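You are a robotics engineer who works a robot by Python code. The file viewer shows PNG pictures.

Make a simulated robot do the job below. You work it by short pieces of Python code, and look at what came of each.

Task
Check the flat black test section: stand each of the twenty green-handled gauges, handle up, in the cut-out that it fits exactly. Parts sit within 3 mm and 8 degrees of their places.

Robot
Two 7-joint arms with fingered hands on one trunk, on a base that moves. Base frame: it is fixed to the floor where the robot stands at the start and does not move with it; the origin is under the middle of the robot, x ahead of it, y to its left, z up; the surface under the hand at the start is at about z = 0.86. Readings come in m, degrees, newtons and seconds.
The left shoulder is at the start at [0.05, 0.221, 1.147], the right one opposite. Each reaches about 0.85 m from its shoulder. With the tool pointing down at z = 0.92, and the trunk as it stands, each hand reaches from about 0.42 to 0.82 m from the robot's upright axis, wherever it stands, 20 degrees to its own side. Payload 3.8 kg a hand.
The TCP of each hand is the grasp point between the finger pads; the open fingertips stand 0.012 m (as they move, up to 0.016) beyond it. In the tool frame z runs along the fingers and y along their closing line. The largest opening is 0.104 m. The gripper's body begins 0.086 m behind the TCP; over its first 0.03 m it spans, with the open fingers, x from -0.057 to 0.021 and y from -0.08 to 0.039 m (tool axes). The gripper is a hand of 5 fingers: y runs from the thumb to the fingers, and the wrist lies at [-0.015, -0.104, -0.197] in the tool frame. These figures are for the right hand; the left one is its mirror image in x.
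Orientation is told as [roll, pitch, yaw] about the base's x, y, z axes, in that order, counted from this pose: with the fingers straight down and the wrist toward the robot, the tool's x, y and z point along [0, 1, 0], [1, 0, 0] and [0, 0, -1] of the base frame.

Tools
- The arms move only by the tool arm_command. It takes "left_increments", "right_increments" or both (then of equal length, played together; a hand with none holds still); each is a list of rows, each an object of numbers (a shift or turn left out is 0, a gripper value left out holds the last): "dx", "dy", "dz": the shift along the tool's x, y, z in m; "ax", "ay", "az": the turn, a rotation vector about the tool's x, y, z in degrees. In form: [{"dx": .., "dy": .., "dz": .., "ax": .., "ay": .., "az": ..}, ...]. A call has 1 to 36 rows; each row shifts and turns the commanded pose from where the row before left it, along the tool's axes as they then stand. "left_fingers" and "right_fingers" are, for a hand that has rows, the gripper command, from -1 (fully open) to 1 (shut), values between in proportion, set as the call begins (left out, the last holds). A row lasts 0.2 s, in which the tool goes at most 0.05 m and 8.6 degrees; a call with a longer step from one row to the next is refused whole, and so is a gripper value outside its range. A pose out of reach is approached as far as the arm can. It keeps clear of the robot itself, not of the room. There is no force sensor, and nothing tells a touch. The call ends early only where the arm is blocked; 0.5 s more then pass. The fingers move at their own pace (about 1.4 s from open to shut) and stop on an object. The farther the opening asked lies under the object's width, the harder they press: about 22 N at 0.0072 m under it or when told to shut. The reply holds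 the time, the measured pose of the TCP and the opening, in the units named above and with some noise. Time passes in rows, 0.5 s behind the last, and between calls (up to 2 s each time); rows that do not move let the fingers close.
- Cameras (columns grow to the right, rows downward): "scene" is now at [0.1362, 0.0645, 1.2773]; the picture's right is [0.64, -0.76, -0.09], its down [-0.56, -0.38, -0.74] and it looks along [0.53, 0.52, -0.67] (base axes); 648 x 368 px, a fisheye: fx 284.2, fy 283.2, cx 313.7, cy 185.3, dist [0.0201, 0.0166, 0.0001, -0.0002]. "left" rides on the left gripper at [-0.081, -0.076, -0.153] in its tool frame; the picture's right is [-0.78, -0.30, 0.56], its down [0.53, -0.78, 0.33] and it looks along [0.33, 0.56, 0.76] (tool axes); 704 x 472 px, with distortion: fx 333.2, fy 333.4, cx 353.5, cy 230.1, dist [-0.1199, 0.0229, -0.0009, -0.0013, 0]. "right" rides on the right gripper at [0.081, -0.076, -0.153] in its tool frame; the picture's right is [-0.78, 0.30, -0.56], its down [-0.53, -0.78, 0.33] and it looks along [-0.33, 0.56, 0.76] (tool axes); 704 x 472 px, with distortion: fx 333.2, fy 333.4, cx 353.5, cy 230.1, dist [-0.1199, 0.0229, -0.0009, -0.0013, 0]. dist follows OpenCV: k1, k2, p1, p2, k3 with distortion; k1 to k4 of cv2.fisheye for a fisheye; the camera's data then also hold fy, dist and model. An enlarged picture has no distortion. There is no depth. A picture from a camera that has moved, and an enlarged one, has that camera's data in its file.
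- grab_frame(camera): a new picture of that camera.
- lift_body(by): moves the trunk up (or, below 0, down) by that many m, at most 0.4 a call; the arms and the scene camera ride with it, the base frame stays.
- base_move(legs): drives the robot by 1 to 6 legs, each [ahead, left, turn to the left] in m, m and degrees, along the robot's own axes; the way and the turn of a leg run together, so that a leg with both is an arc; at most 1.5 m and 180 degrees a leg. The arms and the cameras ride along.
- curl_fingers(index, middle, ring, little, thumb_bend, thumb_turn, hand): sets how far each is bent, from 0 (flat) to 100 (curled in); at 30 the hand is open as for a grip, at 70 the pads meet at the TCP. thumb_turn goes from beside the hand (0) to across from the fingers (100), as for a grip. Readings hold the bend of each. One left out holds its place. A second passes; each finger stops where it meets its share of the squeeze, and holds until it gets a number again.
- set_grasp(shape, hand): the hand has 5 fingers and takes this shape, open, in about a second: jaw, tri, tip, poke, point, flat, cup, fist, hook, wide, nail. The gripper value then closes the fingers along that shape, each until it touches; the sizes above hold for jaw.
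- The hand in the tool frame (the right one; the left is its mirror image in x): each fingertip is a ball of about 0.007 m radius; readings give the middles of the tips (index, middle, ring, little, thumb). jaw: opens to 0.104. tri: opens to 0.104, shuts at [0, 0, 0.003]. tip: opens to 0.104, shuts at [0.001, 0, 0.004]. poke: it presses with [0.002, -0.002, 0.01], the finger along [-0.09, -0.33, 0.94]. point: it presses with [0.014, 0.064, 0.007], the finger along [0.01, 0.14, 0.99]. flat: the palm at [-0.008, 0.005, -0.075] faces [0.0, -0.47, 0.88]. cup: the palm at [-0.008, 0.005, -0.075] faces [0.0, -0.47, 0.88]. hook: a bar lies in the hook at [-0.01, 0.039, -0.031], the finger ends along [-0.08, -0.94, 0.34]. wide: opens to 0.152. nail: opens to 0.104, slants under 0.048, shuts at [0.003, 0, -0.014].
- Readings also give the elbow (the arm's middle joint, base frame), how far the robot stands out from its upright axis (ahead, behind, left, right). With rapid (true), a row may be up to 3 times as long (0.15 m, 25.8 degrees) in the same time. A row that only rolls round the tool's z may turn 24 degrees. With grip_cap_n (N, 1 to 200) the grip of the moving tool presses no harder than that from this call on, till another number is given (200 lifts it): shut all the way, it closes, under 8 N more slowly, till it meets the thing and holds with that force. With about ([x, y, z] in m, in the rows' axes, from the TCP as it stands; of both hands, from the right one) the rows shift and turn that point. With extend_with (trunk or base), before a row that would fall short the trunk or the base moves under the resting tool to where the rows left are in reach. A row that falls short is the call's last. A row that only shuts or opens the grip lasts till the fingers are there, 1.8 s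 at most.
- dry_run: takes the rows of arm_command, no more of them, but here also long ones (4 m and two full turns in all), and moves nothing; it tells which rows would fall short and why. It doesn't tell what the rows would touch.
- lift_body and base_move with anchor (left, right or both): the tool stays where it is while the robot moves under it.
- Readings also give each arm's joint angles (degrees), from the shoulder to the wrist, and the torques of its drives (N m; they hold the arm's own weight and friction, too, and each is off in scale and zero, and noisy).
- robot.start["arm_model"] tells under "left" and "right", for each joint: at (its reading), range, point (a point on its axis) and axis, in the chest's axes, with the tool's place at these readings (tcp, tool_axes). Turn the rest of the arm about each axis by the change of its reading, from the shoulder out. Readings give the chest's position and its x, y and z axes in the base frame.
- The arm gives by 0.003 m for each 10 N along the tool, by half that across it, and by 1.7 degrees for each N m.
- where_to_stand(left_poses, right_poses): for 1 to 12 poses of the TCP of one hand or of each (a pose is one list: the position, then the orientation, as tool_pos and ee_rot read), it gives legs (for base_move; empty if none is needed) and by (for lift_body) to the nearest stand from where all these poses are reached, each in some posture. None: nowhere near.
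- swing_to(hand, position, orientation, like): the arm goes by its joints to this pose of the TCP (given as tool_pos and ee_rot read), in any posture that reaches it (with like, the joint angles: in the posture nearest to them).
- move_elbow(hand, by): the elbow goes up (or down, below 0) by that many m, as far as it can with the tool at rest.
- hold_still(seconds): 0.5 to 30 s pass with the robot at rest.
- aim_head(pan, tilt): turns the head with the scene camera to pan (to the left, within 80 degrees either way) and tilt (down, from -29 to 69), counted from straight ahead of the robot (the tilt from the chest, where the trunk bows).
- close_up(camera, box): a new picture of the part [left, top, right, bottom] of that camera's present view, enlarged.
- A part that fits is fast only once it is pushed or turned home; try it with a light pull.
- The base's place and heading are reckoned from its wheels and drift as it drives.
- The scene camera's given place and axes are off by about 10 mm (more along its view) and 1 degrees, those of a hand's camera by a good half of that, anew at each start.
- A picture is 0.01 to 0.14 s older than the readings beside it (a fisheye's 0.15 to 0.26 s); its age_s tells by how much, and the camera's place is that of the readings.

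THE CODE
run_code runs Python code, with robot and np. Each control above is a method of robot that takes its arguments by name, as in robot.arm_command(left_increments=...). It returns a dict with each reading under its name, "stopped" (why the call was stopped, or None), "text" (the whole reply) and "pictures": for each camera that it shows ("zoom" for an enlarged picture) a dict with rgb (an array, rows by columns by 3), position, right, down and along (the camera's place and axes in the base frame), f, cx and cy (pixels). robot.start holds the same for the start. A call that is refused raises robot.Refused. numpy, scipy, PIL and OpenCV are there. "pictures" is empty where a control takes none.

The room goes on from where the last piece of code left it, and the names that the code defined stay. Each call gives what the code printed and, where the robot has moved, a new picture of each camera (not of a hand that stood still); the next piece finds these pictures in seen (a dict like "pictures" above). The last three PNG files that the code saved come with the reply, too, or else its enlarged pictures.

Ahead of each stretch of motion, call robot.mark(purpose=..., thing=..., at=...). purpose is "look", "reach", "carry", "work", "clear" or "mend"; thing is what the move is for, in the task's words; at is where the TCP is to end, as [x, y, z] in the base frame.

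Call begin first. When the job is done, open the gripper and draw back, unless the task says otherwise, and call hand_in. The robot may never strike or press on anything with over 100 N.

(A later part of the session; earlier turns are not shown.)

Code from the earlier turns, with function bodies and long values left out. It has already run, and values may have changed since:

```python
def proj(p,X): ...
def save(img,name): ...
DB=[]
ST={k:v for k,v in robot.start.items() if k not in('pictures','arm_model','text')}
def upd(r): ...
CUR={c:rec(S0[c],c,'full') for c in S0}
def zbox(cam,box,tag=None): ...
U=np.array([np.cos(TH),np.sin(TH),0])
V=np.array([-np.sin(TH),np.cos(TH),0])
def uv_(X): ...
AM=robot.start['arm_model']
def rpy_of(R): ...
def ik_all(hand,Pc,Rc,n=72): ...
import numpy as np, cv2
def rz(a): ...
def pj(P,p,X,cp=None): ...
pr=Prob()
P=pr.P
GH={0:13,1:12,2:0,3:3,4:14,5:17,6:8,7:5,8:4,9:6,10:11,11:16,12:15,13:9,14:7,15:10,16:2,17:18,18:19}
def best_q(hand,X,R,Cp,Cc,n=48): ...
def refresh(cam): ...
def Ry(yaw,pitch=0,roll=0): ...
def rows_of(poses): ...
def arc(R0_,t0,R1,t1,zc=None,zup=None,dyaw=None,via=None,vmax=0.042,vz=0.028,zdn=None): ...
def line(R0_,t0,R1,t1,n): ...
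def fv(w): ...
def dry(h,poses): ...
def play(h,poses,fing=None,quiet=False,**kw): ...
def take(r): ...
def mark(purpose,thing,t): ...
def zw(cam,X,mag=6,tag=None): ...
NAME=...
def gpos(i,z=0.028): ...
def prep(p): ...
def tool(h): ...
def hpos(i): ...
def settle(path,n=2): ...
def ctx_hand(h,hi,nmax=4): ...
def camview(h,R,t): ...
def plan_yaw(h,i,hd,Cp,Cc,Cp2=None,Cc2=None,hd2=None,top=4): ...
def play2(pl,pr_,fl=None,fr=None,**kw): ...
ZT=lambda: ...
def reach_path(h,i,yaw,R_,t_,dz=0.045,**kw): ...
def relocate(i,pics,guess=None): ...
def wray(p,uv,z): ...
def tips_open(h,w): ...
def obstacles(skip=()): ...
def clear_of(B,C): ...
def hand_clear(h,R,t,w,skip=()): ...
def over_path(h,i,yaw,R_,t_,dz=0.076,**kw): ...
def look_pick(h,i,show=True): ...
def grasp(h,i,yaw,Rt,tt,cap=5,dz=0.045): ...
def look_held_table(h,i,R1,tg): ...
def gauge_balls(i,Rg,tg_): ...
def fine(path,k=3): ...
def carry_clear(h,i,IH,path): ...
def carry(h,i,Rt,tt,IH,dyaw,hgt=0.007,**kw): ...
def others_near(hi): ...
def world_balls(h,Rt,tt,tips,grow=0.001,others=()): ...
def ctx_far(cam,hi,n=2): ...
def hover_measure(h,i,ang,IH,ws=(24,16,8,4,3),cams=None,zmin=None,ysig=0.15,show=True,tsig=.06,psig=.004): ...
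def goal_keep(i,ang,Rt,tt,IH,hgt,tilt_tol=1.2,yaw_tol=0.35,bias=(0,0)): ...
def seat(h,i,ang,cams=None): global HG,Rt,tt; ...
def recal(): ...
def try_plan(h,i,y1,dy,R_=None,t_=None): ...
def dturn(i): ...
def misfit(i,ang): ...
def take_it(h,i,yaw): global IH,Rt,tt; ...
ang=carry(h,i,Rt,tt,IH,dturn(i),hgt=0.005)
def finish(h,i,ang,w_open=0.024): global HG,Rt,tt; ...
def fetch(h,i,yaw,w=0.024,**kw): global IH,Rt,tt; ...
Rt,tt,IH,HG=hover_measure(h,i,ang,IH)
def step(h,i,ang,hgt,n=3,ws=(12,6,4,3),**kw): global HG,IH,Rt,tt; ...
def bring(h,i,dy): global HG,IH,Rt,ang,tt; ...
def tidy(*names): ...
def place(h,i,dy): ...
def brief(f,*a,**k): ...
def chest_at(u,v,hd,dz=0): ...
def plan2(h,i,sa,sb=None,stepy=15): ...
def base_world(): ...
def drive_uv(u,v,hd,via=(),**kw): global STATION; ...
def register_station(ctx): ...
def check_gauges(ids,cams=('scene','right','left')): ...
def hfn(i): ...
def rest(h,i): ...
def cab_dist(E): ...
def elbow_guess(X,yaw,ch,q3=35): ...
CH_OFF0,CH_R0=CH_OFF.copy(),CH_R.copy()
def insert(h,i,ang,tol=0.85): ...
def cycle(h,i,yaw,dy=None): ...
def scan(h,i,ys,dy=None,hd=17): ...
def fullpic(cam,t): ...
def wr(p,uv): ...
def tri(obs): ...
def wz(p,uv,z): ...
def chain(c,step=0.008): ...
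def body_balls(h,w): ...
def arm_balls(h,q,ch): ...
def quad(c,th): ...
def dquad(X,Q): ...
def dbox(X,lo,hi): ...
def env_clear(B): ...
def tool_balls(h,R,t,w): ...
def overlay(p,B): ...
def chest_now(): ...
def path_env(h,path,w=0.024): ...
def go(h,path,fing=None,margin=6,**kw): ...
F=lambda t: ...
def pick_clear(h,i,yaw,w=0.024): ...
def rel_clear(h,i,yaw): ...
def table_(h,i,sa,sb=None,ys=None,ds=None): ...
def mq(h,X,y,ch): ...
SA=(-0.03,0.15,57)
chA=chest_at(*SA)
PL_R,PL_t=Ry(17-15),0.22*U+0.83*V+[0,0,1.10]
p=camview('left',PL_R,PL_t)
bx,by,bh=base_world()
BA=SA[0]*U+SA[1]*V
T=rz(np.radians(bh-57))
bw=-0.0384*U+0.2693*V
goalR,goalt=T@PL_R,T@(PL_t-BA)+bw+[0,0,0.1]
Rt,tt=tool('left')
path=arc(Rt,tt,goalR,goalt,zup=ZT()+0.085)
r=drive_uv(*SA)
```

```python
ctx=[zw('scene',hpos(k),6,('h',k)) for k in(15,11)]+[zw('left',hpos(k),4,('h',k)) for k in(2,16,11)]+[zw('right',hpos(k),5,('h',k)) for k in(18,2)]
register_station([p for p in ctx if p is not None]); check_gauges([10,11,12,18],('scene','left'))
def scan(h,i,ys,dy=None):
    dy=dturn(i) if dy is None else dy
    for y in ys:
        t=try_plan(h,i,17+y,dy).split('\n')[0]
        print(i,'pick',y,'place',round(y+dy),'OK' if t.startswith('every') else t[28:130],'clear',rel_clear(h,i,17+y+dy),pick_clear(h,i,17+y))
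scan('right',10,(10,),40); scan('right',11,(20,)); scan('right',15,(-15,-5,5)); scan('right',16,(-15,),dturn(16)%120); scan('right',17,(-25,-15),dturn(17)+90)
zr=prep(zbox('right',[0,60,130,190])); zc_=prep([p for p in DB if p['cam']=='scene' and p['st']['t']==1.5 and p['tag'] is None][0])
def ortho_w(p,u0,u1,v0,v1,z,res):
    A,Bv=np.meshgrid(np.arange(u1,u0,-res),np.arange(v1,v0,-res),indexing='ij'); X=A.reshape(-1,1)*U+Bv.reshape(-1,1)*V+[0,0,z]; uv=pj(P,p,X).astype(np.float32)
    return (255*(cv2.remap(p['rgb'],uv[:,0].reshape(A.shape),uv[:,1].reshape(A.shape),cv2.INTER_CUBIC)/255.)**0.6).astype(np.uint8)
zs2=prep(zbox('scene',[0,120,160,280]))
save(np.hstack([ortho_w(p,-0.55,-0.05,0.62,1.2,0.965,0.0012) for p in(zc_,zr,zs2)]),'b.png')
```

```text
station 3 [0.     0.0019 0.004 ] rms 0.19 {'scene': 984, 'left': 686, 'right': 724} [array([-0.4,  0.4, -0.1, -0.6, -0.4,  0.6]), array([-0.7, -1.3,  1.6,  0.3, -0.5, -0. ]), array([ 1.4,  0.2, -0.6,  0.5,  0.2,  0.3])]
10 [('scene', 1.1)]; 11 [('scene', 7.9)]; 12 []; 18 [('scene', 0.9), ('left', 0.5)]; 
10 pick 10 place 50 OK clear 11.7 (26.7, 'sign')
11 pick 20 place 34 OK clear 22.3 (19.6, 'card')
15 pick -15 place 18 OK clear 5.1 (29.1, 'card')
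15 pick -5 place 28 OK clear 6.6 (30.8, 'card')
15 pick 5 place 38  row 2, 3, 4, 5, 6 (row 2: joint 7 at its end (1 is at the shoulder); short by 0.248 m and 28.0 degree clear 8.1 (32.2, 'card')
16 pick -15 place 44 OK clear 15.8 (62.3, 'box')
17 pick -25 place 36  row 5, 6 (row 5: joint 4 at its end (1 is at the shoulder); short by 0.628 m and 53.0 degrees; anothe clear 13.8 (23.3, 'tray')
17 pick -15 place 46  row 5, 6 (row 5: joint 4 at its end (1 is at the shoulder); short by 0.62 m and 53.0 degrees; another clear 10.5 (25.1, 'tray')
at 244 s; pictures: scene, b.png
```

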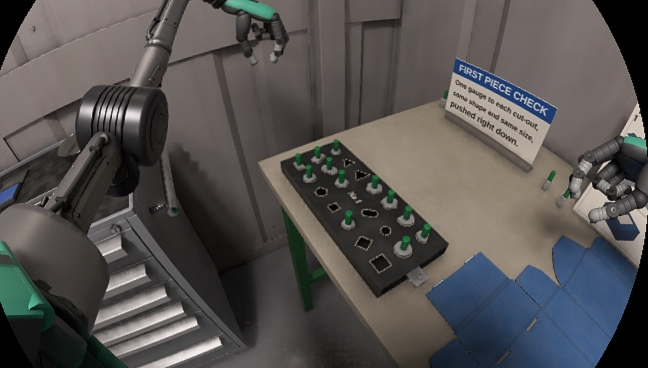

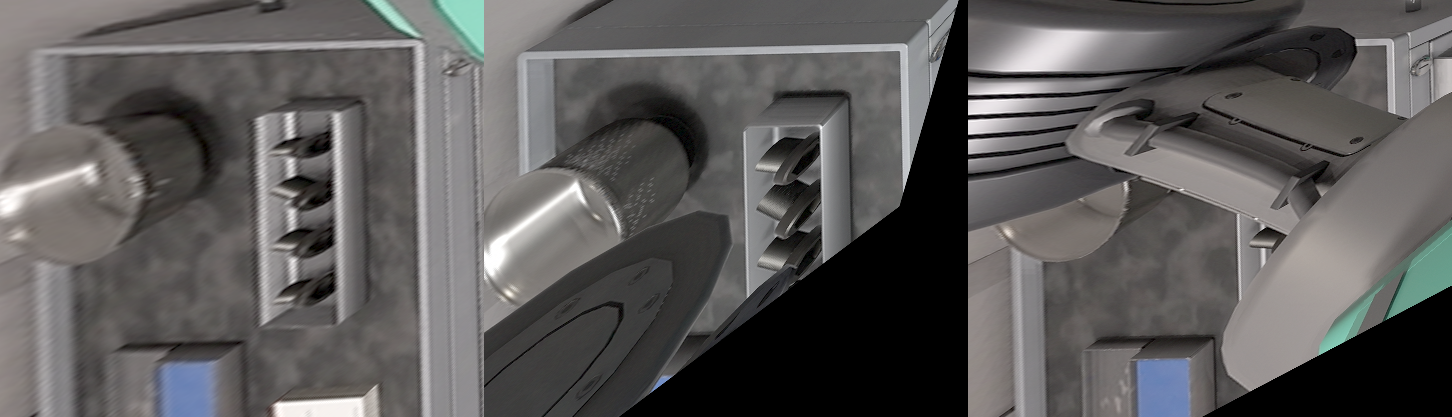

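```python
h='right'; i=10
fetch(h,i,17+8); bring(h,i,42); tidy('p.png','a.png')
```

```text
reach gauge 10 clearance on the way 15.4 (g10), at the grasp 35.5 (g11)
  right 23 rows t=248.3 stop=None err [ 1.  -1.3  1.9] w 0.0263 q [  83.   30.  -61.   57. -142.   77. -126.]
  handle in tool frame [ 0.9  0.9 35.4] view [-0.6 -0.8  0.1 -1.5  1.   0.3] rms 0.77 130 / 143
  right 4 rows t=249.8 stop=None err [1.9 1.5 0.6] w 0.0263 q [  81.   30.  -62.   55. -143.   74. -125.]
  shut t 251.3 0.006 [[0.0089, 0.0086, 0.0037], [-0.0087, 0.009, 0.004]] [0.0001, -0.0094, 0.0038] [68.0, 69.0, 97.0, 98.0, 67.0, 100.0]
  moved by grip [ 0.  -0.8  0.3] [ 0.  -0.6  1.9] handle in tool [-0.9  1.1  3.7] rms 0.50 78 / 95
  carry: yaw 25 -> 67, clearance 20.5 mm to gauge 7
  reach note: nearest fixture sign 18.6
  right 24 rows t=256.3 stop=None err [0.4 0.4 1.2] w 0.0053 q [  82.   20.  -78.  113. -139.   94. -105.]
  reg 0.14 [837, 975, 310] pred [-0.81  0.54  8.89 -0.09 -0.11  0.41]
  MEAS [-0.82  1.2   8.05 -0.09  0.52  0.67] sd [0.03 0.02 0.04] [0.  0.1 0.1] rms 0.84 [(86, 97), (41, 42), (75, 77)]
  misfit 1.46
at 256 s; pictures: scene, right, sum.png
```

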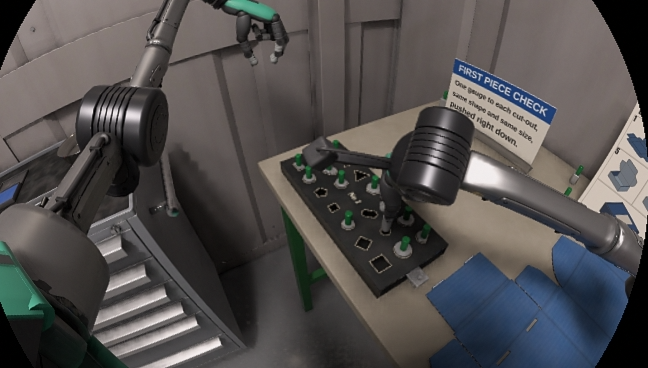

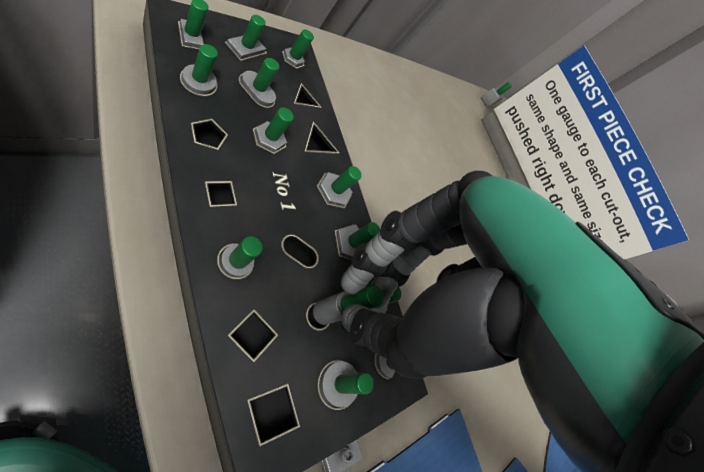

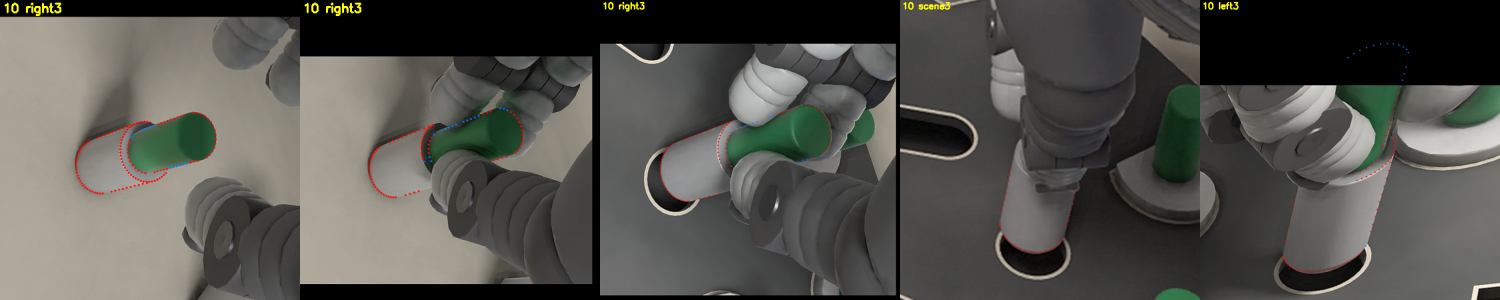

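```python
brief(rest,'right',10)
scan('right',11,(10,20)); scan('right',15,(-10,-5)); scan('right',17,(-30,-15,0),dturn(17)+90)
```

```text
right 6 rows t=257.6 stop=None err [ 2.9  0.6 -0.5] w 0.0053 q [  82.   20.  -78.  113. -140.   93. -104.]
  reg 0.13 [829, 940, 316] pred [ 0.79 -0.2   3.2  -0.1   0.52  0.63]
  MEAS [ 0.74 -0.17  3.24 -0.1   0.58  0.71] sd [0.03 0.03 0.04] [0.  0.1 0.1] rms 0.80 [(85, 97), (40, 41), (77, 79)]
  move [ 0.82 -1.2  -4.65] tool err [ 0.76 -0.2  -0.2 ] in-hand change [ 0.06  0.01 -0.04] [-0.   0.1  0. ]
  misfit 0.76
  right 7 rows t=259.1 stop=None err [1.6 0.7 0.4] w 0.0053 q [  82.   20.  -79.  113. -140.   93. -104.]
  reg 0.14 [805, 916, 316] pred [ 0.32  0.44 -1.85 -0.09  0.59  0.72]
  MEAS [ 0.24  0.41 -1.84 -0.09  0.51  0.82] sd [0.06 0.04 0.1 ] [0.  0.1 0.1] rms 0.96 [(59, 70), (14, 14), (52, 54)]
  move [-0.77  0.19 -5.24] tool err [0.35 0.41 0.15] in-hand change [ 0.06 -0.06 -0.01] [0.1 0.1 0. ]
  release opening 0.024 clearance (np.float64(0.012464074980983807), 7)
  right 4 rows t=260.3 stop=None err [ 2.5 -0.   1.3] w 0.0054 q [  81.   20.  -82.  112. -143.   91. -103.]
  SEAT 10 [ -0.21  -0.35 -23.23   0.    -0.02  -0.06] [(69, 88), (0, 0)] t 261.9

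Traceback (most recent call last):
  File "code89", line 1, in <module>
    brief(rest,'right',10)
    ~~~~~^^^^^^^^^^^^^^^^^
  File "code61", line 18, in brief
    with contextlib.redirect_stdout(b): f(*a,**k)
                                        ~^^^^^^^^
  File "code69", line 14, in rest
    def rest(h,i): insert(h,i,ang); os.replace('a.png','e.png'); finish(h,i,ang); tidy('e.png','a.png')
                                                                 ~~~~~~^^^^^^^^^
  File "code52", line 10, in finish
    m=seat(h,i,ang); assert m[2]<-23.3
                            ^^^^^^^^^^
AssertionError
at 262 s; pictures: scene, right, e.png, a.png
```

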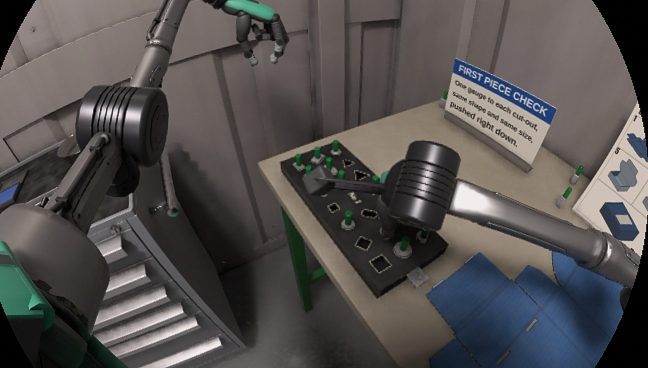

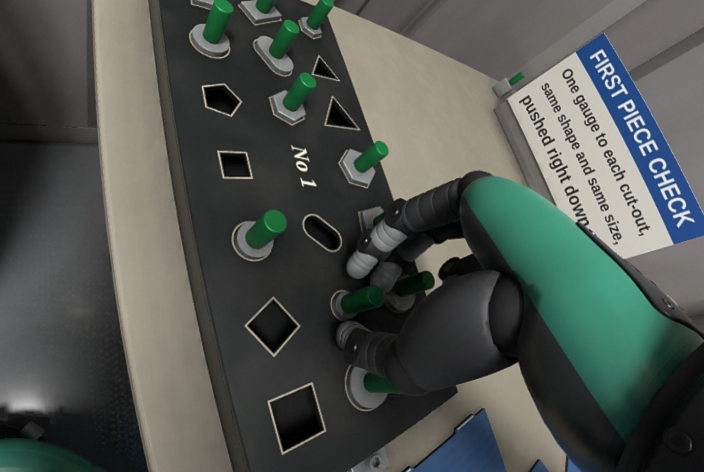

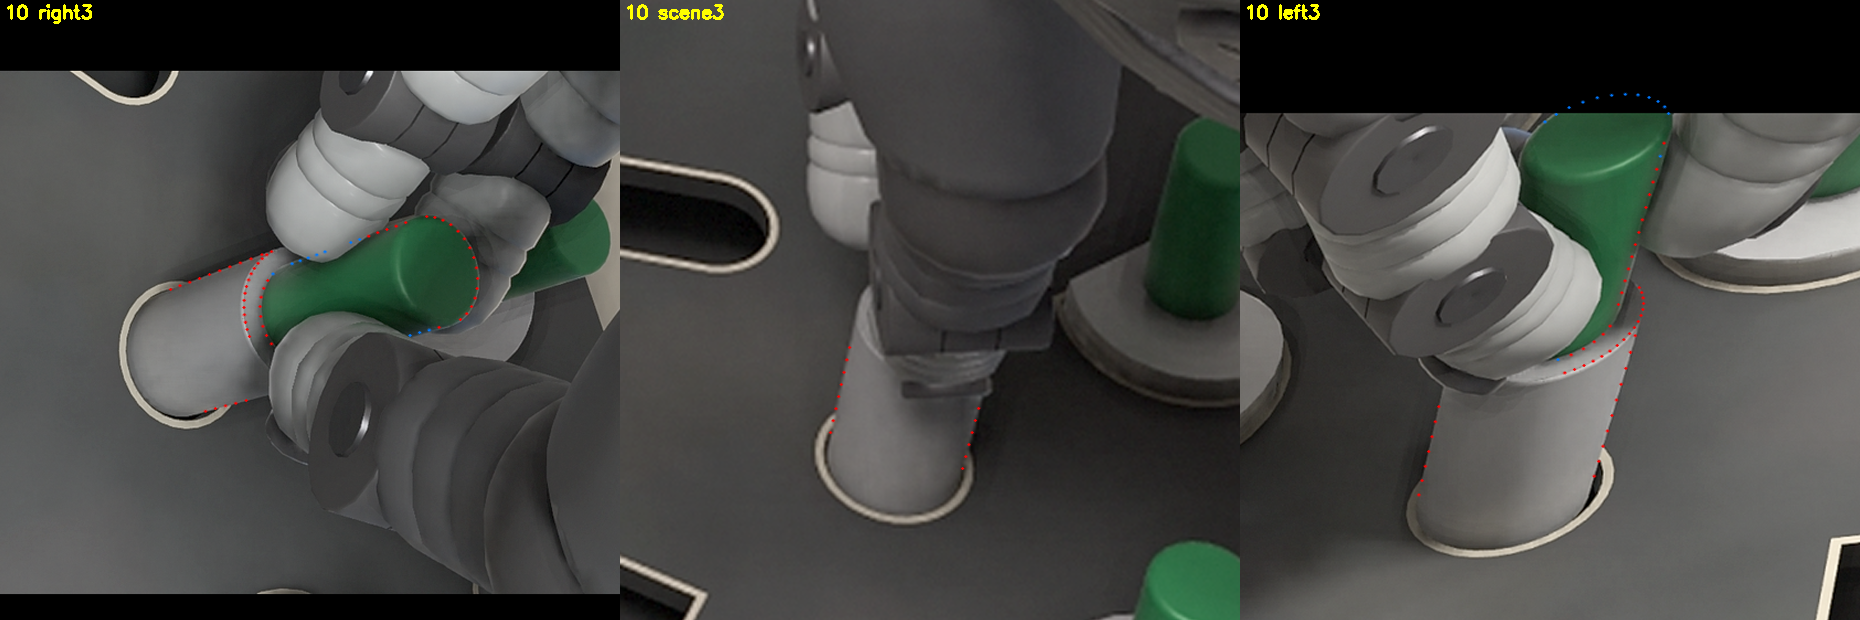

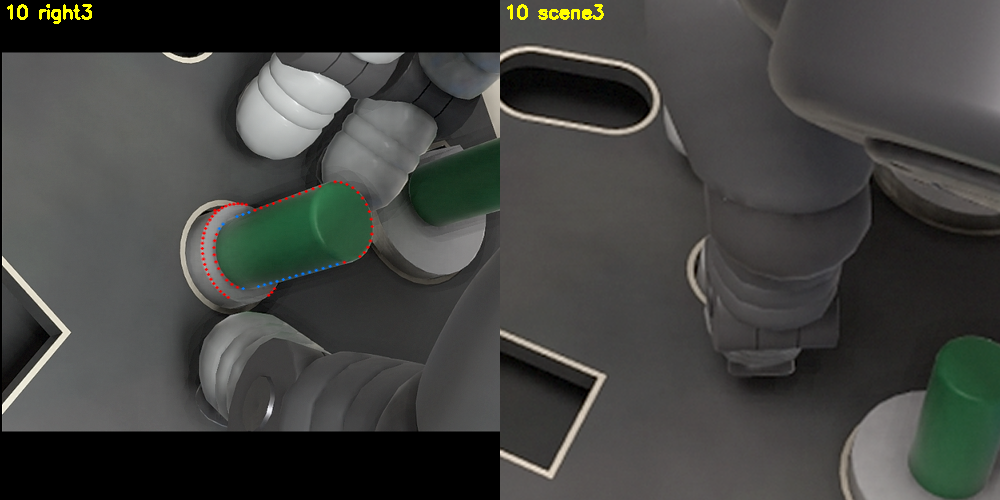

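```python
import inspect
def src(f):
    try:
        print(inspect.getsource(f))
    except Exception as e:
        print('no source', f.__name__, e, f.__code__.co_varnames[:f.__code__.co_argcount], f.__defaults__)
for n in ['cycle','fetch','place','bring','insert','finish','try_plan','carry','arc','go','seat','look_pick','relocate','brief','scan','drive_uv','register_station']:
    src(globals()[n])
```

```text
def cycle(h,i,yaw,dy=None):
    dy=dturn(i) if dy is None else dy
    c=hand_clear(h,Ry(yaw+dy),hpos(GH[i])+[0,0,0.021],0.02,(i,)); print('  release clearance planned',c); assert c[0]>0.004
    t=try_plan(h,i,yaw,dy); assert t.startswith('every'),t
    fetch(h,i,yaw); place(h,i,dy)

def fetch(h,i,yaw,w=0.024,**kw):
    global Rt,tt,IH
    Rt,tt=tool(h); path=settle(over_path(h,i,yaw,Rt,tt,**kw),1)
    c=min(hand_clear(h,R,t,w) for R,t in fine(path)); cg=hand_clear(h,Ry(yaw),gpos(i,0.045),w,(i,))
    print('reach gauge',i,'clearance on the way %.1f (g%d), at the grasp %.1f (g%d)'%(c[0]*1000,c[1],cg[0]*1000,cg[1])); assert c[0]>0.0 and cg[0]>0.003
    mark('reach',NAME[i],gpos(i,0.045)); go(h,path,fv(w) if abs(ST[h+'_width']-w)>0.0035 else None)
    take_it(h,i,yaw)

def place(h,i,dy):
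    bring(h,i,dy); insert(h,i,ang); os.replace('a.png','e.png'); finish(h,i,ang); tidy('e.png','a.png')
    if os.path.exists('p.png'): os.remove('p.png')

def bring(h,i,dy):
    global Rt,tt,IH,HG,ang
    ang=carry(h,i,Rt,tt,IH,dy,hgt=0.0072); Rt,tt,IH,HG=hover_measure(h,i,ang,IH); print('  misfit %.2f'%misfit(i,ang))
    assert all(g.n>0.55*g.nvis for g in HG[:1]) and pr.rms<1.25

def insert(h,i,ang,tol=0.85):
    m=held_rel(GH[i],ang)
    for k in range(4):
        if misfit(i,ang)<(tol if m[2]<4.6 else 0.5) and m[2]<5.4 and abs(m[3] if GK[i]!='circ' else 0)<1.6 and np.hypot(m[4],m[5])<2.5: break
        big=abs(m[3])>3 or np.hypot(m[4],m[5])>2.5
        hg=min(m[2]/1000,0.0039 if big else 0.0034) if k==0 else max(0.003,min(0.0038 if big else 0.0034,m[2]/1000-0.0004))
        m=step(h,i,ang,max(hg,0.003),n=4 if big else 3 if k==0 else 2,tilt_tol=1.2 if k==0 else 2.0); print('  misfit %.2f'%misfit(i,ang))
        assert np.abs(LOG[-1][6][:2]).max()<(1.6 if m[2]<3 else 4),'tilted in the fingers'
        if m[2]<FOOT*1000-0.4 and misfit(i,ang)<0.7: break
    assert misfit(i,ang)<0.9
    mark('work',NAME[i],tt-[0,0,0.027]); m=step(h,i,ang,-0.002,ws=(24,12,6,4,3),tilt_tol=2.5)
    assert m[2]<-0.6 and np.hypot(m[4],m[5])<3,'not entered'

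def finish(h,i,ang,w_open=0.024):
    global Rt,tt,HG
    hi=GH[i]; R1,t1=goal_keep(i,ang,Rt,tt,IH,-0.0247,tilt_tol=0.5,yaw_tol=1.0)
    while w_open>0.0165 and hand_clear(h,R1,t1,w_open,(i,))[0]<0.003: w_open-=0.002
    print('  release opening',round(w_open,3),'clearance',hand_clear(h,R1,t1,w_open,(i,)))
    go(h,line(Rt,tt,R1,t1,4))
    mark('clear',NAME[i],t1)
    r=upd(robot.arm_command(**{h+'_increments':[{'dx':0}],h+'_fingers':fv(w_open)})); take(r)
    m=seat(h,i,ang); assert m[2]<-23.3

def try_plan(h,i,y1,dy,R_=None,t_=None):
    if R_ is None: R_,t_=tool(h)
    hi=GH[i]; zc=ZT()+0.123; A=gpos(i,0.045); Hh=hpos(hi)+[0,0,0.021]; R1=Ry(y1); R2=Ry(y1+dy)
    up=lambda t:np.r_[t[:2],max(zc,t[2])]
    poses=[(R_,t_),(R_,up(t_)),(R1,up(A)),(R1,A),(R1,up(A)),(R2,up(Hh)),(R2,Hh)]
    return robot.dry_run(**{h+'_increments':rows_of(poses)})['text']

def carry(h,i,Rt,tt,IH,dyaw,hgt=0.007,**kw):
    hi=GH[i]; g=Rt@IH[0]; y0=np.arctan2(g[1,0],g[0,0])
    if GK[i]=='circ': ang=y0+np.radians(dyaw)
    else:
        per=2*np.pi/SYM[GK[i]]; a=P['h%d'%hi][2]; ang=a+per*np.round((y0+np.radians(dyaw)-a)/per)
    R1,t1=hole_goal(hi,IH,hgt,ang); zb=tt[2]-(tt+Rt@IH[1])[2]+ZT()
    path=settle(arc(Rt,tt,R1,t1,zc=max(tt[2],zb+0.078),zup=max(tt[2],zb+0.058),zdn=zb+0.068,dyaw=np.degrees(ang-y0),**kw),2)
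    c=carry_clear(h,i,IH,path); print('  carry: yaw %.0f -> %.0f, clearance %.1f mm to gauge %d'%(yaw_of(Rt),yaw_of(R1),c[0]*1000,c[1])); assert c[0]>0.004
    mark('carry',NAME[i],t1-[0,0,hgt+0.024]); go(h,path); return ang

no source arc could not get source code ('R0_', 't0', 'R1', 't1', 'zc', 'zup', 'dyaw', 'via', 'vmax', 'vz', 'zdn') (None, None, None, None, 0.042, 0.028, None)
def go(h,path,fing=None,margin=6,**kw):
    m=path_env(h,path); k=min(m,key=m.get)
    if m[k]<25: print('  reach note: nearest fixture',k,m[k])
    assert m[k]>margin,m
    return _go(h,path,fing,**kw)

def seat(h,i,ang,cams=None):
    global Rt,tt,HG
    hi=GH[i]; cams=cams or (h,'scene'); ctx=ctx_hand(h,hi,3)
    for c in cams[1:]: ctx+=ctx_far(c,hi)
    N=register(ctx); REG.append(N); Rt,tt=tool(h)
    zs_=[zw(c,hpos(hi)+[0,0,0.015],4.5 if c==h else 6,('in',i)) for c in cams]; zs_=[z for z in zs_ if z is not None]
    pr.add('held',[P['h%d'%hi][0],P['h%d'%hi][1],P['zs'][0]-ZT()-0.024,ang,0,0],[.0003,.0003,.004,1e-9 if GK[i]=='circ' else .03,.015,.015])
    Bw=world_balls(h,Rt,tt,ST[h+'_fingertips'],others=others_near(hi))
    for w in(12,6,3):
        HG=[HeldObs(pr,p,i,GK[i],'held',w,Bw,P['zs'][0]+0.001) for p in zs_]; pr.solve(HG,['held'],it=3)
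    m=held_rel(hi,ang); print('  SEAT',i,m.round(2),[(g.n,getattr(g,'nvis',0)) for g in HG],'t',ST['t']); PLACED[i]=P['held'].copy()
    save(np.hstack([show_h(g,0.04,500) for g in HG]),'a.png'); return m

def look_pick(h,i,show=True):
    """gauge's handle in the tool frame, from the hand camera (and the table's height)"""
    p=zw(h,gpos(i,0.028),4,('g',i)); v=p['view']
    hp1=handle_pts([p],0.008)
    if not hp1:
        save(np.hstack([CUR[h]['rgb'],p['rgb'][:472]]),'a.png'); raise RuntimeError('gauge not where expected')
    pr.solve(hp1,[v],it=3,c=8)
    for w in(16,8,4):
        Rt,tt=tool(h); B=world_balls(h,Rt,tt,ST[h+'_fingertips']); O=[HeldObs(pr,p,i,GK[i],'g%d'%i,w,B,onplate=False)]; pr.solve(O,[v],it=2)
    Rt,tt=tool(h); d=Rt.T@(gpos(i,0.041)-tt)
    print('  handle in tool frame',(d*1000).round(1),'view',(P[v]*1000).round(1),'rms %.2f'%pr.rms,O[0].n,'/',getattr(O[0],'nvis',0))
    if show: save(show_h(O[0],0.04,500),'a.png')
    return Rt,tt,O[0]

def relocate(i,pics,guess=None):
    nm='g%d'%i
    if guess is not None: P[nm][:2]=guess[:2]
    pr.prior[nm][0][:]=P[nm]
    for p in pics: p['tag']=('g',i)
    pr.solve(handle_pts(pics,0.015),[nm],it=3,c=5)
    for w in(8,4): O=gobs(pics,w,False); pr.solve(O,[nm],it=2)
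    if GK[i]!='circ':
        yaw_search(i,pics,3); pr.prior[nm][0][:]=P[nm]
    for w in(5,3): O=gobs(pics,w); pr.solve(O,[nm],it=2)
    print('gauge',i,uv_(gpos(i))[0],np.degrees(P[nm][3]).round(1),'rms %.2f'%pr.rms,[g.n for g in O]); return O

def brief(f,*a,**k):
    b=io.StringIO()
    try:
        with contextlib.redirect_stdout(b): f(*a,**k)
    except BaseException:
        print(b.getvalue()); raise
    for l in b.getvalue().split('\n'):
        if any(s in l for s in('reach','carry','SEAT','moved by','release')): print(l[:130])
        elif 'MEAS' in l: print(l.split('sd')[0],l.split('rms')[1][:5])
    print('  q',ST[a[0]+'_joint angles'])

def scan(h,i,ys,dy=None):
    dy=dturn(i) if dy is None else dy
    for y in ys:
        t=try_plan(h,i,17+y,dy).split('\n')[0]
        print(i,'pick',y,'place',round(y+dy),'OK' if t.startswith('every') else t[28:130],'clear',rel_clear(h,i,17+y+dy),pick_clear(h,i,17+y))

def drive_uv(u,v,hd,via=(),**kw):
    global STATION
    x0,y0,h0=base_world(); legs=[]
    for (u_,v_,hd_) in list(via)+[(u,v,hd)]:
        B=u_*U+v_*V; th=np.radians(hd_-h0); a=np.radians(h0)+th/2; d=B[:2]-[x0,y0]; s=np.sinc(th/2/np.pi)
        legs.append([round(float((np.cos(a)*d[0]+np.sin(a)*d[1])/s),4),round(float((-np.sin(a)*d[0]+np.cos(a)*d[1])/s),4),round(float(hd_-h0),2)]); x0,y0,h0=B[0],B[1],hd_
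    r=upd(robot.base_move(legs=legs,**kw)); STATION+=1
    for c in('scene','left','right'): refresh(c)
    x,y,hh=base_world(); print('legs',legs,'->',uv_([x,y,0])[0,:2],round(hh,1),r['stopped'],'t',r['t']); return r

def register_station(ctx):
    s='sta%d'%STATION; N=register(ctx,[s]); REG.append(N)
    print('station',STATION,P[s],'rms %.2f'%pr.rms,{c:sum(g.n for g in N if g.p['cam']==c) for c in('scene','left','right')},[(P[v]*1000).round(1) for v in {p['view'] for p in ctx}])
at 262 s; pictures: none, as the robot has not moved
```

```python
import os
for f in os.listdir('.'):
    if f.endswith('.png'): os.remove(f)
for c in ('scene','left','right'): refresh(c)
save(CUR['scene']['rgb'],'s.png'); save(CUR['left']['rgb'],'l.png'); save(CUR['right']['rgb'],'r.png')
print(ST['t'], ST.keys())
```

```text
261.9 dict_keys(['stopped', 't', 'left_tool_pos', 'left_ee_rot', 'left_width', 'left_shape', 'left_bend', 'left_fingertips', 'left_joint angles', 'left_joint torques', 'left_elbow', 'right_tool_pos', 'right_ee_rot', 'right_width', 'right_shape', 'right_bend', 'right_fingertips', 'right_joint angles', 'right_joint torques', 'right_elbow', 'trunk travel left (down, up)', 'robot x, y, heading', 'stands out', 'chest position', 'chest axes', 'head pan, tilt', "right joints allow a turn about the tool's z of", "left joints allow a turn about the tool's z of", 'stopped in row 1 (left hand)'])
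at 262 s; pictures: s.png, l.png, r.png
```

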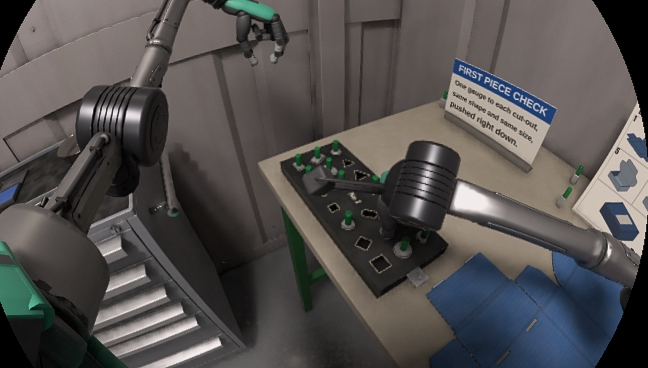

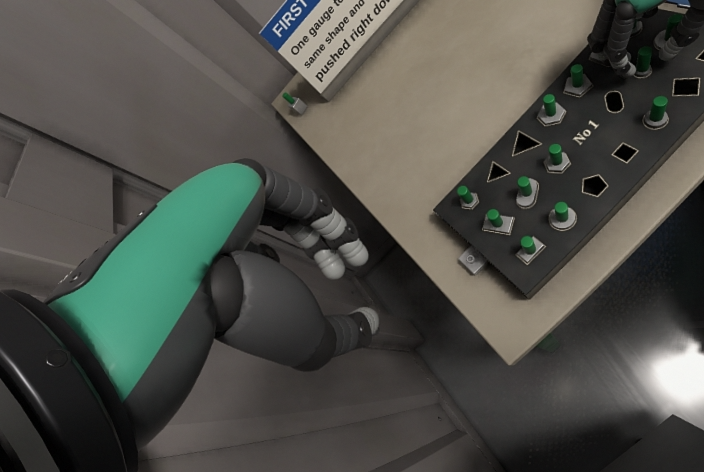

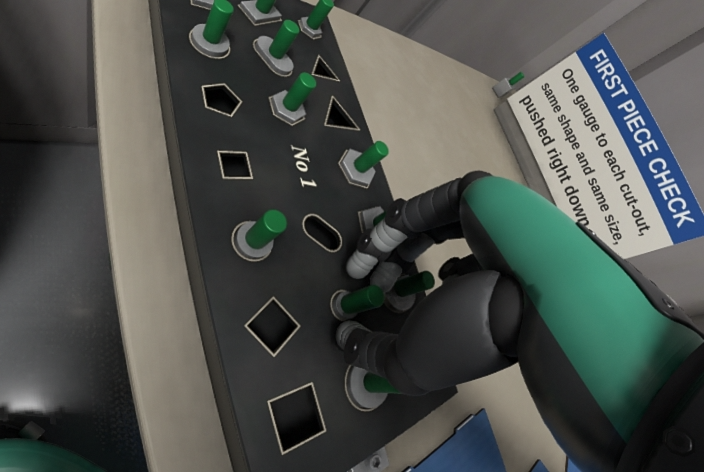

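```python
for f in os.listdir('.'):
    if f.endswith('.png'): os.remove(f)
m=seat('right',10,ang,cams=('right','left'))
```

```text
SEAT 10 [ -0.11  -0.04 -23.88   0.     0.12   0.36] [(60, 80), (58, 77)] t 261.9
at 262 s; pictures: a.png
```

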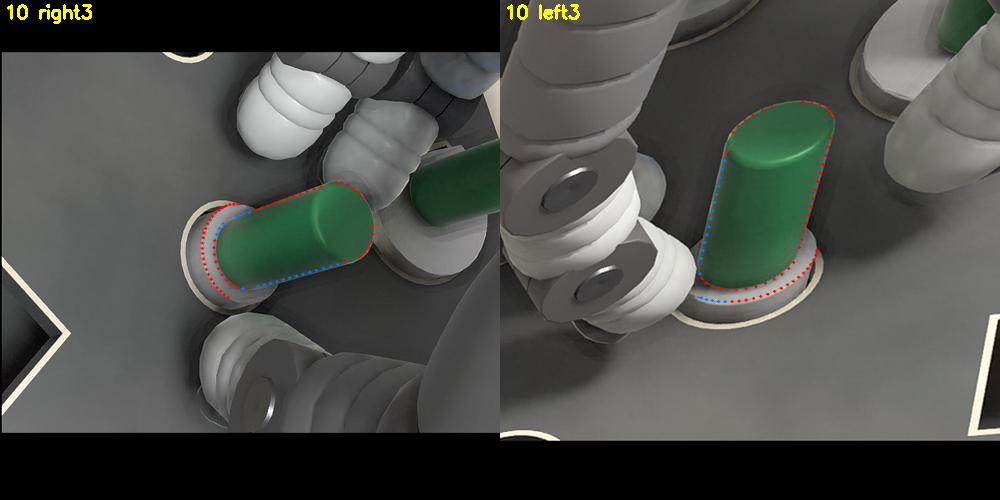

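```python
def finish(h,i,ang,w_open=0.024):
    global Rt,tt,HG
    hi=GH[i]; R1,t1=goal_keep(i,ang,Rt,tt,IH,-0.0247,tilt_tol=0.5,yaw_tol=1.0)
    while w_open>0.0165 and hand_clear(h,R1,t1,w_open,(i,))[0]<0.003: w_open-=0.002
    print('  release opening',round(w_open,3),'clearance',hand_clear(h,R1,t1,w_open,(i,)))
    go(h,line(Rt,tt,R1,t1,4))
    mark('clear',NAME[i],t1)
    r=upd(robot.arm_command(**{h+'_increments':[{'dx':0}],h+'_fingers':fv(w_open)})); take(r)
    m=seat(h,i,ang,cams=(h,'scene','left' if h=='right' else 'right')); assert m[2]<-23.0
scan('right',11,[10,20,30])
for f in os.listdir('.'):
    if f.endswith('.png'): os.remove(f)
brief(cycle,'right',11,17+20)
```

```text
11 pick 10 place 24 OK clear 24.1 (20.8, 'card')
11 pick 20 place 34 OK clear 22.3 (19.6, 'card')
11 pick 30 place 44 OK clear 17.5 (17.6, 'card')
  release clearance planned (np.float64(0.022252624762158453), 5)
reach gauge 11 clearance on the way 6.2 (g10), at the grasp 87.6 (g12)
  reach note: nearest fixture card 19.6
  moved by grip [-0.1  0.1  0.1] [-1.8  0.8  1.5] handle in tool [-0.9  0.4  3.9] rms 0.55 98 / 110
  carry: yaw 37 -> 53, clearance 20.6 mm to gauge 8
  reach note: nearest fixture card 19.8
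  MEAS [ 2.15 -1.13  5.82  0.48 -3.31 -1.84]   0.69
  MEAS [ 0.82  0.37  4.28 -0.01  0.09 -0.2 ]   0.57
  MEAS [-0.78  0.14  3.35 -1.63  0.56  1.06]   1.10
  MEAS [0.12 0.62 3.32 0.12 1.58 0.79]   0.59
  MEAS [-0.2   0.05 -2.89 -0.39  1.59  0.76]   0.67
  release opening 0.024 clearance (np.float64(0.021706648259195577), 5)
  SEAT 11 [ -0.07   0.17 -23.74  -0.8    0.15   0.09] [(74, 89), (39, 48), (72, 96)] t 283.1
  q [96.0, -3.6, -94.3, 86.6, -130.9, 88.5, -84.6]
at 283 s; pictures: scene, right, sum.png
```

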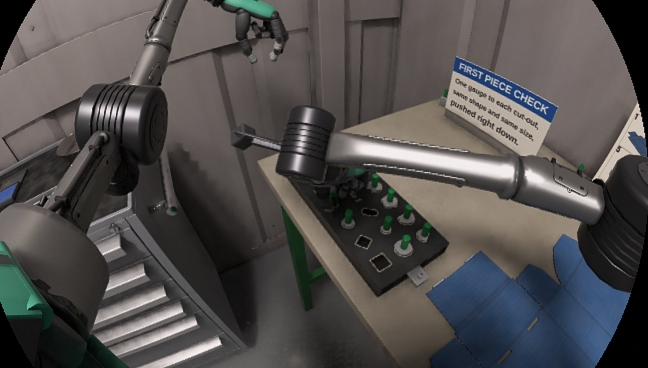

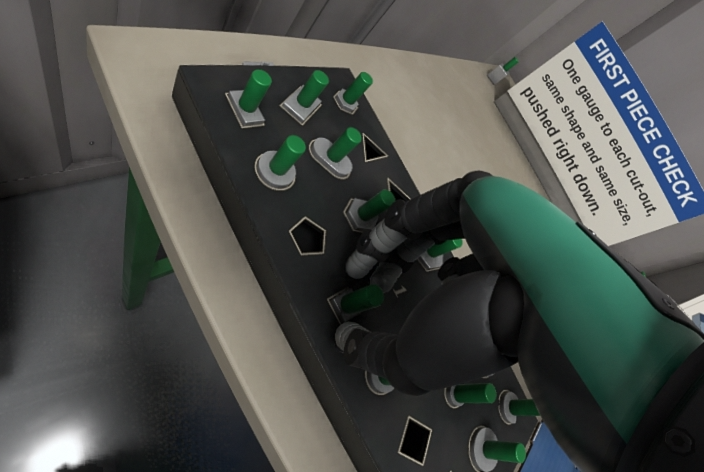

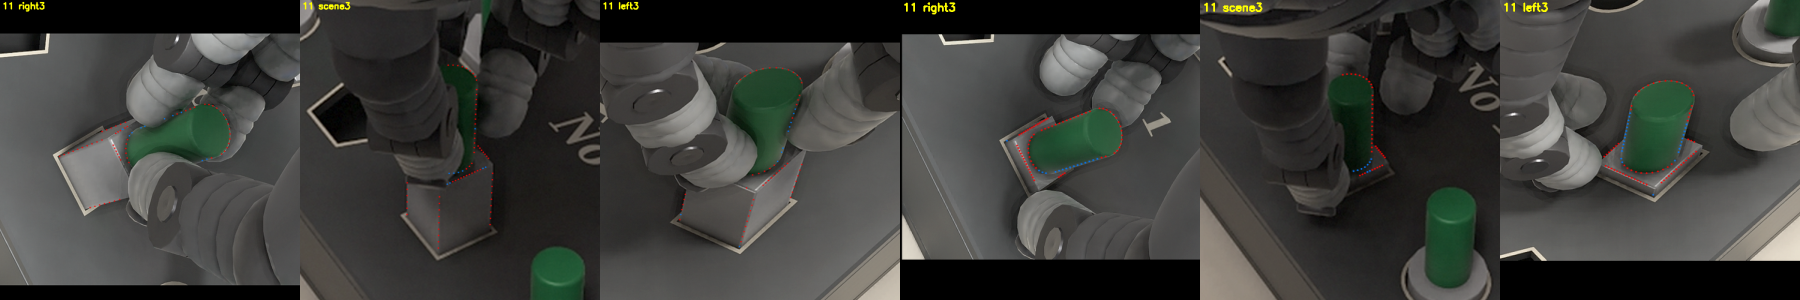

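```python
scan('right',15,[-25,-20,-15,-10,-5,0])
scan('right',16,[-35,-25,-15,-5],dturn(16)%120)
scan('right',17,[-45,-35,-25,-15],dturn(17)+90)
for i in (15,16,17): print(i,uv_(gpos(i))[0],np.degrees(P['g%d'%i][3]),P['gs%d'%i],pr.sd.get('g%d'%i))
for k in (1,2,10,15,18,19): print(k,uv_(hpos(k))[0],np.degrees(P['h%d'%k][2]),P.get('hs%d'%k))
print(base_world(), ST['right_elbow'])
```

```text
15 pick -25 place 8 OK clear 3.0 (25.8, 'card')
15 pick -20 place 13 OK clear 3.9 (28.2, 'box')
15 pick -15 place 18 OK clear 5.1 (29.1, 'card')
15 pick -10 place 23 OK clear 6.4 (30.0, 'card')
15 pick -5 place 28 OK clear 6.6 (30.8, 'card')
15 pick 0 place 33  row 2, 3, 4, 5, 6 (row 2: joint 7 at its end (1 is at the shoulder); short by 0.025 m and 1.0 degrees clear 7.2 (31.7, 'card')
16 pick -35 place 24 OK clear 7.4 (60.1, 'box')
16 pick -25 place 34 OK clear 11.3 (60.5, 'box')
16 pick -15 place 44 OK clear 15.8 (62.3, 'box')
16 pick -5 place 54 OK clear 12.6 (65.2, 'box')
17 pick -45 place 16  row 2, 3, 4, 5 (row 2: joint 4 at its end (1 is at the shoulder); short by 0.449 m and 45.0 degrees;  clear 6.7 (21.0, 'tray')
17 pick -35 place 26  row 2, 3, 4, 5 (row 2: joint 4 at its end (1 is at the shoulder); short by 0.461 m and 41.0 degrees;  clear 6.7 (21.9, 'tray')
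17 pick -25 place 36  row 2, 3, 4, 5 (row 2: joint 4 at its end (1 is at the shoulder); short by 0.472 m and 36.0 degrees;  clear 8.1 (23.3, 'tray')
17 pick -15 place 46  row 2, 3, 4, 5 (row 2: joint 4 at its end (1 is at the shoulder); short by 0.48 m and 31.0 degrees; a clear 10.5 (25.1, 'tray')
15 [ 0.8075 -0.1881  0.8901] 120.58369398553495 [0.0135 0.0069] None
16 [ 0.6394 -0.1308  0.8901] 109.12136446256939 [0.009] None
17 [ 0.5301 -0.1637  0.8901] 77.02955388100884 [0.0094] None
1 [0.3258 0.6786 0.89  ] -71.78769803612309 [0.0078]
2 [0.3268 0.6327 0.89  ] -71.7757859575831 [0.0098]
10 [0.2829 0.5401 0.89  ] -26.741924648544813 [0.0143 0.0078]
15 [0.2351 0.6308 0.89  ] 198.21243738800612 [0.0103]
18 [0.238  0.4933 0.89  ] 48.20764636229629 [0.0103]
19 [0.2389 0.4474 0.89  ] 18.20530335619947 [0.0123]
(np.float64(-0.06698209964924648), np.float64(0.1355020873422124), np.float64(56.96082767790158)) [0.2627, 0.3246, 1.131]
at 283 s; pictures: scene
```

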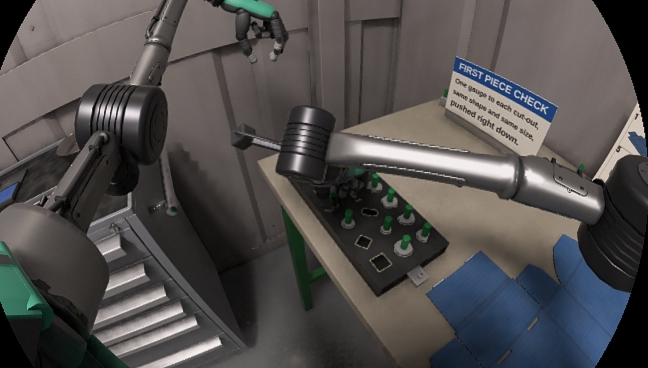

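```python
h='right'; i=15; yaw=17-8
Rt,tt=tool(h); path=settle(over_path(h,i,yaw,Rt,tt),1)
print(path_env(h,path),len(path)); print(dry(h,path)['text'][:200])
print([tuple(uv_(t)[0].round(3)) for R,t in path[::2]])
```

```text
{'sign': 262.0, 'card': -13.9, 'box': 43.4, 'wall': 109.4, 'cab': 227.3, 'table': 37.9, 'tray': 195.5} 42
Traceback (most recent call last):
  File "code97", line 3, in <module>
    print(path_env(h,path),len(path)); print(dry(h,path)['text'][:200])
                                             ~~~^^^^^^^^
Refused: the rows must be a list of 1 to 36 entries
at 283 s; pictures: none, as the robot has not moved
```

```python
def W(u,v,z=0): return u*U+v*V+np.array([0,0,z])
for via in [(0.55,0.0),(0.6,-0.1),(0.55,-0.1),(0.5,-0.05)]:
    try:
        path=settle(over_path(h,i,yaw,Rt,tt,via=W(*via),vmax=0.049,vz=0.035),1)
        print(via,path_env(h,path),len(path))
        print([tuple(map(float,uv_(t)[0].round(2))) for R,t in path[::2]])
    except Exception as e: print(via,'ERR',e)
import dis
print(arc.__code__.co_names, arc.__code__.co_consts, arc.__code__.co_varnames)
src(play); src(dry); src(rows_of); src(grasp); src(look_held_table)
```

```text
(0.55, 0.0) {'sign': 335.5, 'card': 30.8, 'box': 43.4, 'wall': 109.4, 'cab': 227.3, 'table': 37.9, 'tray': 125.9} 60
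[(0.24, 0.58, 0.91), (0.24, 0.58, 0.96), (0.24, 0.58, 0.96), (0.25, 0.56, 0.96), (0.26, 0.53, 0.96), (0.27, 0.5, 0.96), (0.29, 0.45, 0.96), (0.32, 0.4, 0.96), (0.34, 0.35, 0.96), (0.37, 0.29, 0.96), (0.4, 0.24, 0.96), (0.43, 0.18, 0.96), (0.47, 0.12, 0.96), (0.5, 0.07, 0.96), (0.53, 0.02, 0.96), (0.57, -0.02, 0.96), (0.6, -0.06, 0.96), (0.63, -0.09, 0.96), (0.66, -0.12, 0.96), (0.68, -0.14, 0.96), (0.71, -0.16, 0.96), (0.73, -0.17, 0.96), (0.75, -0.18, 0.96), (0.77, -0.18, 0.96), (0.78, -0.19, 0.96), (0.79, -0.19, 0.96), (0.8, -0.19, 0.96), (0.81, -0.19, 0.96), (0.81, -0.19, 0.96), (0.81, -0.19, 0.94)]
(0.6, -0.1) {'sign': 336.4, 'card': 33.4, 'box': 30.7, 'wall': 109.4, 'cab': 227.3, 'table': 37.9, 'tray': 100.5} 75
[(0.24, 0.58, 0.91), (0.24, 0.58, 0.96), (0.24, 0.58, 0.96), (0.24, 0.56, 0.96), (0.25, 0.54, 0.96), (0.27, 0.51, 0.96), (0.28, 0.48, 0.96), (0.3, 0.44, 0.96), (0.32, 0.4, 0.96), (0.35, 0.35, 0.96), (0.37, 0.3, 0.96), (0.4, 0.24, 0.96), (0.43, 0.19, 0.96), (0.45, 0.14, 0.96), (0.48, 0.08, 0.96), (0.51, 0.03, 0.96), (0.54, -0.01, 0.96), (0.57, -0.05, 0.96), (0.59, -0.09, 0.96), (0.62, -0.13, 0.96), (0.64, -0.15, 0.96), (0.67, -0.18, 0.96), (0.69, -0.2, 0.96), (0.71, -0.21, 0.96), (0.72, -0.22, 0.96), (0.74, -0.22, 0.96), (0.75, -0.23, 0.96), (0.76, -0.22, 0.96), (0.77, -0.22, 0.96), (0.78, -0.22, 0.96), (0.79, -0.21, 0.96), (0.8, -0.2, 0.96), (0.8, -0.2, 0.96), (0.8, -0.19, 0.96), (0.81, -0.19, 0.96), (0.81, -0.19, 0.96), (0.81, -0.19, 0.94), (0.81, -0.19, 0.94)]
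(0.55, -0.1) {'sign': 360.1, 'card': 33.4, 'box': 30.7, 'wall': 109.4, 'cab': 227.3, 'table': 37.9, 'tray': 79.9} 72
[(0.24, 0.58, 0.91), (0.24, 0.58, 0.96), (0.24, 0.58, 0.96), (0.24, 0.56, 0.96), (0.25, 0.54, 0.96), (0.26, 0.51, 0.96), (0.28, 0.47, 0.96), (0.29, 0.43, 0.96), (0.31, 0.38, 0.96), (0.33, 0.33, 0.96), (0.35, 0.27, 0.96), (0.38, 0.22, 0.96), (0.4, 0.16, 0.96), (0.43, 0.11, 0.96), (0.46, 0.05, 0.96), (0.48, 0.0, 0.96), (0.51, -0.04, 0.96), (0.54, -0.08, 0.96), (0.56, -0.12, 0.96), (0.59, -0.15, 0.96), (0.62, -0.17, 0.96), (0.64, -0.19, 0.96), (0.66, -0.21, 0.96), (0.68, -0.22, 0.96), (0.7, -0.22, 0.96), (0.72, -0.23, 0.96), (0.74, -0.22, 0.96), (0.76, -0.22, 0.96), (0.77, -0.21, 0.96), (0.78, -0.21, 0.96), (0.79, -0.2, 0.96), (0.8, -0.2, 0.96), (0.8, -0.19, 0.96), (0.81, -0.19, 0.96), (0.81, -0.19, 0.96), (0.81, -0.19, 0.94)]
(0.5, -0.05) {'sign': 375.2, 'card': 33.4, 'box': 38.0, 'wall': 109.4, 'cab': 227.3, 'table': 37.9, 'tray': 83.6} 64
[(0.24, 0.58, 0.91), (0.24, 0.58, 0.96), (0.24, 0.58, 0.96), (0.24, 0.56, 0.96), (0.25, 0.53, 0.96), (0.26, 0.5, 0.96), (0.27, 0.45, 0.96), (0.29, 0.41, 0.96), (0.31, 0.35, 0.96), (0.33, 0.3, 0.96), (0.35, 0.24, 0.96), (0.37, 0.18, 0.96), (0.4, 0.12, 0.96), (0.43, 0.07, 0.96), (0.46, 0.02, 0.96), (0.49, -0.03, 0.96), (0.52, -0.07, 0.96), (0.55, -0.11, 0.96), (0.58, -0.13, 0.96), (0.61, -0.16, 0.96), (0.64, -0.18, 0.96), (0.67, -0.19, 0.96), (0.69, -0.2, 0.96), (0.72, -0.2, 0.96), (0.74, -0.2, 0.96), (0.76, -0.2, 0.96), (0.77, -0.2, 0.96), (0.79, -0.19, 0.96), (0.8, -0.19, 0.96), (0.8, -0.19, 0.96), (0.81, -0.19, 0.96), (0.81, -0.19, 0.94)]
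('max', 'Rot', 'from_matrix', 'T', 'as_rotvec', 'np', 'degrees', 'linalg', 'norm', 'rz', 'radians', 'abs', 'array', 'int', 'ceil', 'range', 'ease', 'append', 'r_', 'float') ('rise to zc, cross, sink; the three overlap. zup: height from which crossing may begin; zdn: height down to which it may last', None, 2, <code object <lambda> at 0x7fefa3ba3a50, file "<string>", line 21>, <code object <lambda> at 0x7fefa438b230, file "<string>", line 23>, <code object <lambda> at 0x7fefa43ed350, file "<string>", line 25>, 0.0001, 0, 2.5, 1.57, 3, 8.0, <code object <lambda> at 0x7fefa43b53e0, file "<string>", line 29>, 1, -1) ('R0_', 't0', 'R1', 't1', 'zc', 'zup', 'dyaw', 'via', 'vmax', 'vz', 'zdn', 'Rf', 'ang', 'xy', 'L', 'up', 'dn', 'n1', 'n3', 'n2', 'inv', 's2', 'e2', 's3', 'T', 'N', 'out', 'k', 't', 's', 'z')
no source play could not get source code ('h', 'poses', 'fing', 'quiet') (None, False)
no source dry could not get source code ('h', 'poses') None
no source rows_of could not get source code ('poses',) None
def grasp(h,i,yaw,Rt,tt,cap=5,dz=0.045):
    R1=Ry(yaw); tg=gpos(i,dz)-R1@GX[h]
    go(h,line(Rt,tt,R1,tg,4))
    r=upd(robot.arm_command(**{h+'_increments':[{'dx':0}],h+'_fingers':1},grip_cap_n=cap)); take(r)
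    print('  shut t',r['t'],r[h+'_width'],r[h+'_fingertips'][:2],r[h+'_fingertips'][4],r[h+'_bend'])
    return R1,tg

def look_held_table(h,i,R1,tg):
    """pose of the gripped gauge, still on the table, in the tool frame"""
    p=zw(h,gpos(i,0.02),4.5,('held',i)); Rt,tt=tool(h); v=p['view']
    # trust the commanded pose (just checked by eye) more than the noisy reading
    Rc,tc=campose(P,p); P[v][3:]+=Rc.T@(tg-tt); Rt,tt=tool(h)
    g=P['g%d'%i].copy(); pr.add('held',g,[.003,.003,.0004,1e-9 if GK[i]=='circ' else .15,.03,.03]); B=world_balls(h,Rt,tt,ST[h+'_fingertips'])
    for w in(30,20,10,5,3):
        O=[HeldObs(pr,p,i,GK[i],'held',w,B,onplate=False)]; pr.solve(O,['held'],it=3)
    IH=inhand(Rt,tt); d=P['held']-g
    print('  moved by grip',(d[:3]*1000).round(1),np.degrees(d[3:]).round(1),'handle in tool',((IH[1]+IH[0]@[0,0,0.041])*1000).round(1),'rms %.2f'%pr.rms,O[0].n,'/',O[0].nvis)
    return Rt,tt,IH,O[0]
at 283 s; pictures: none, as the robot has not moved
```

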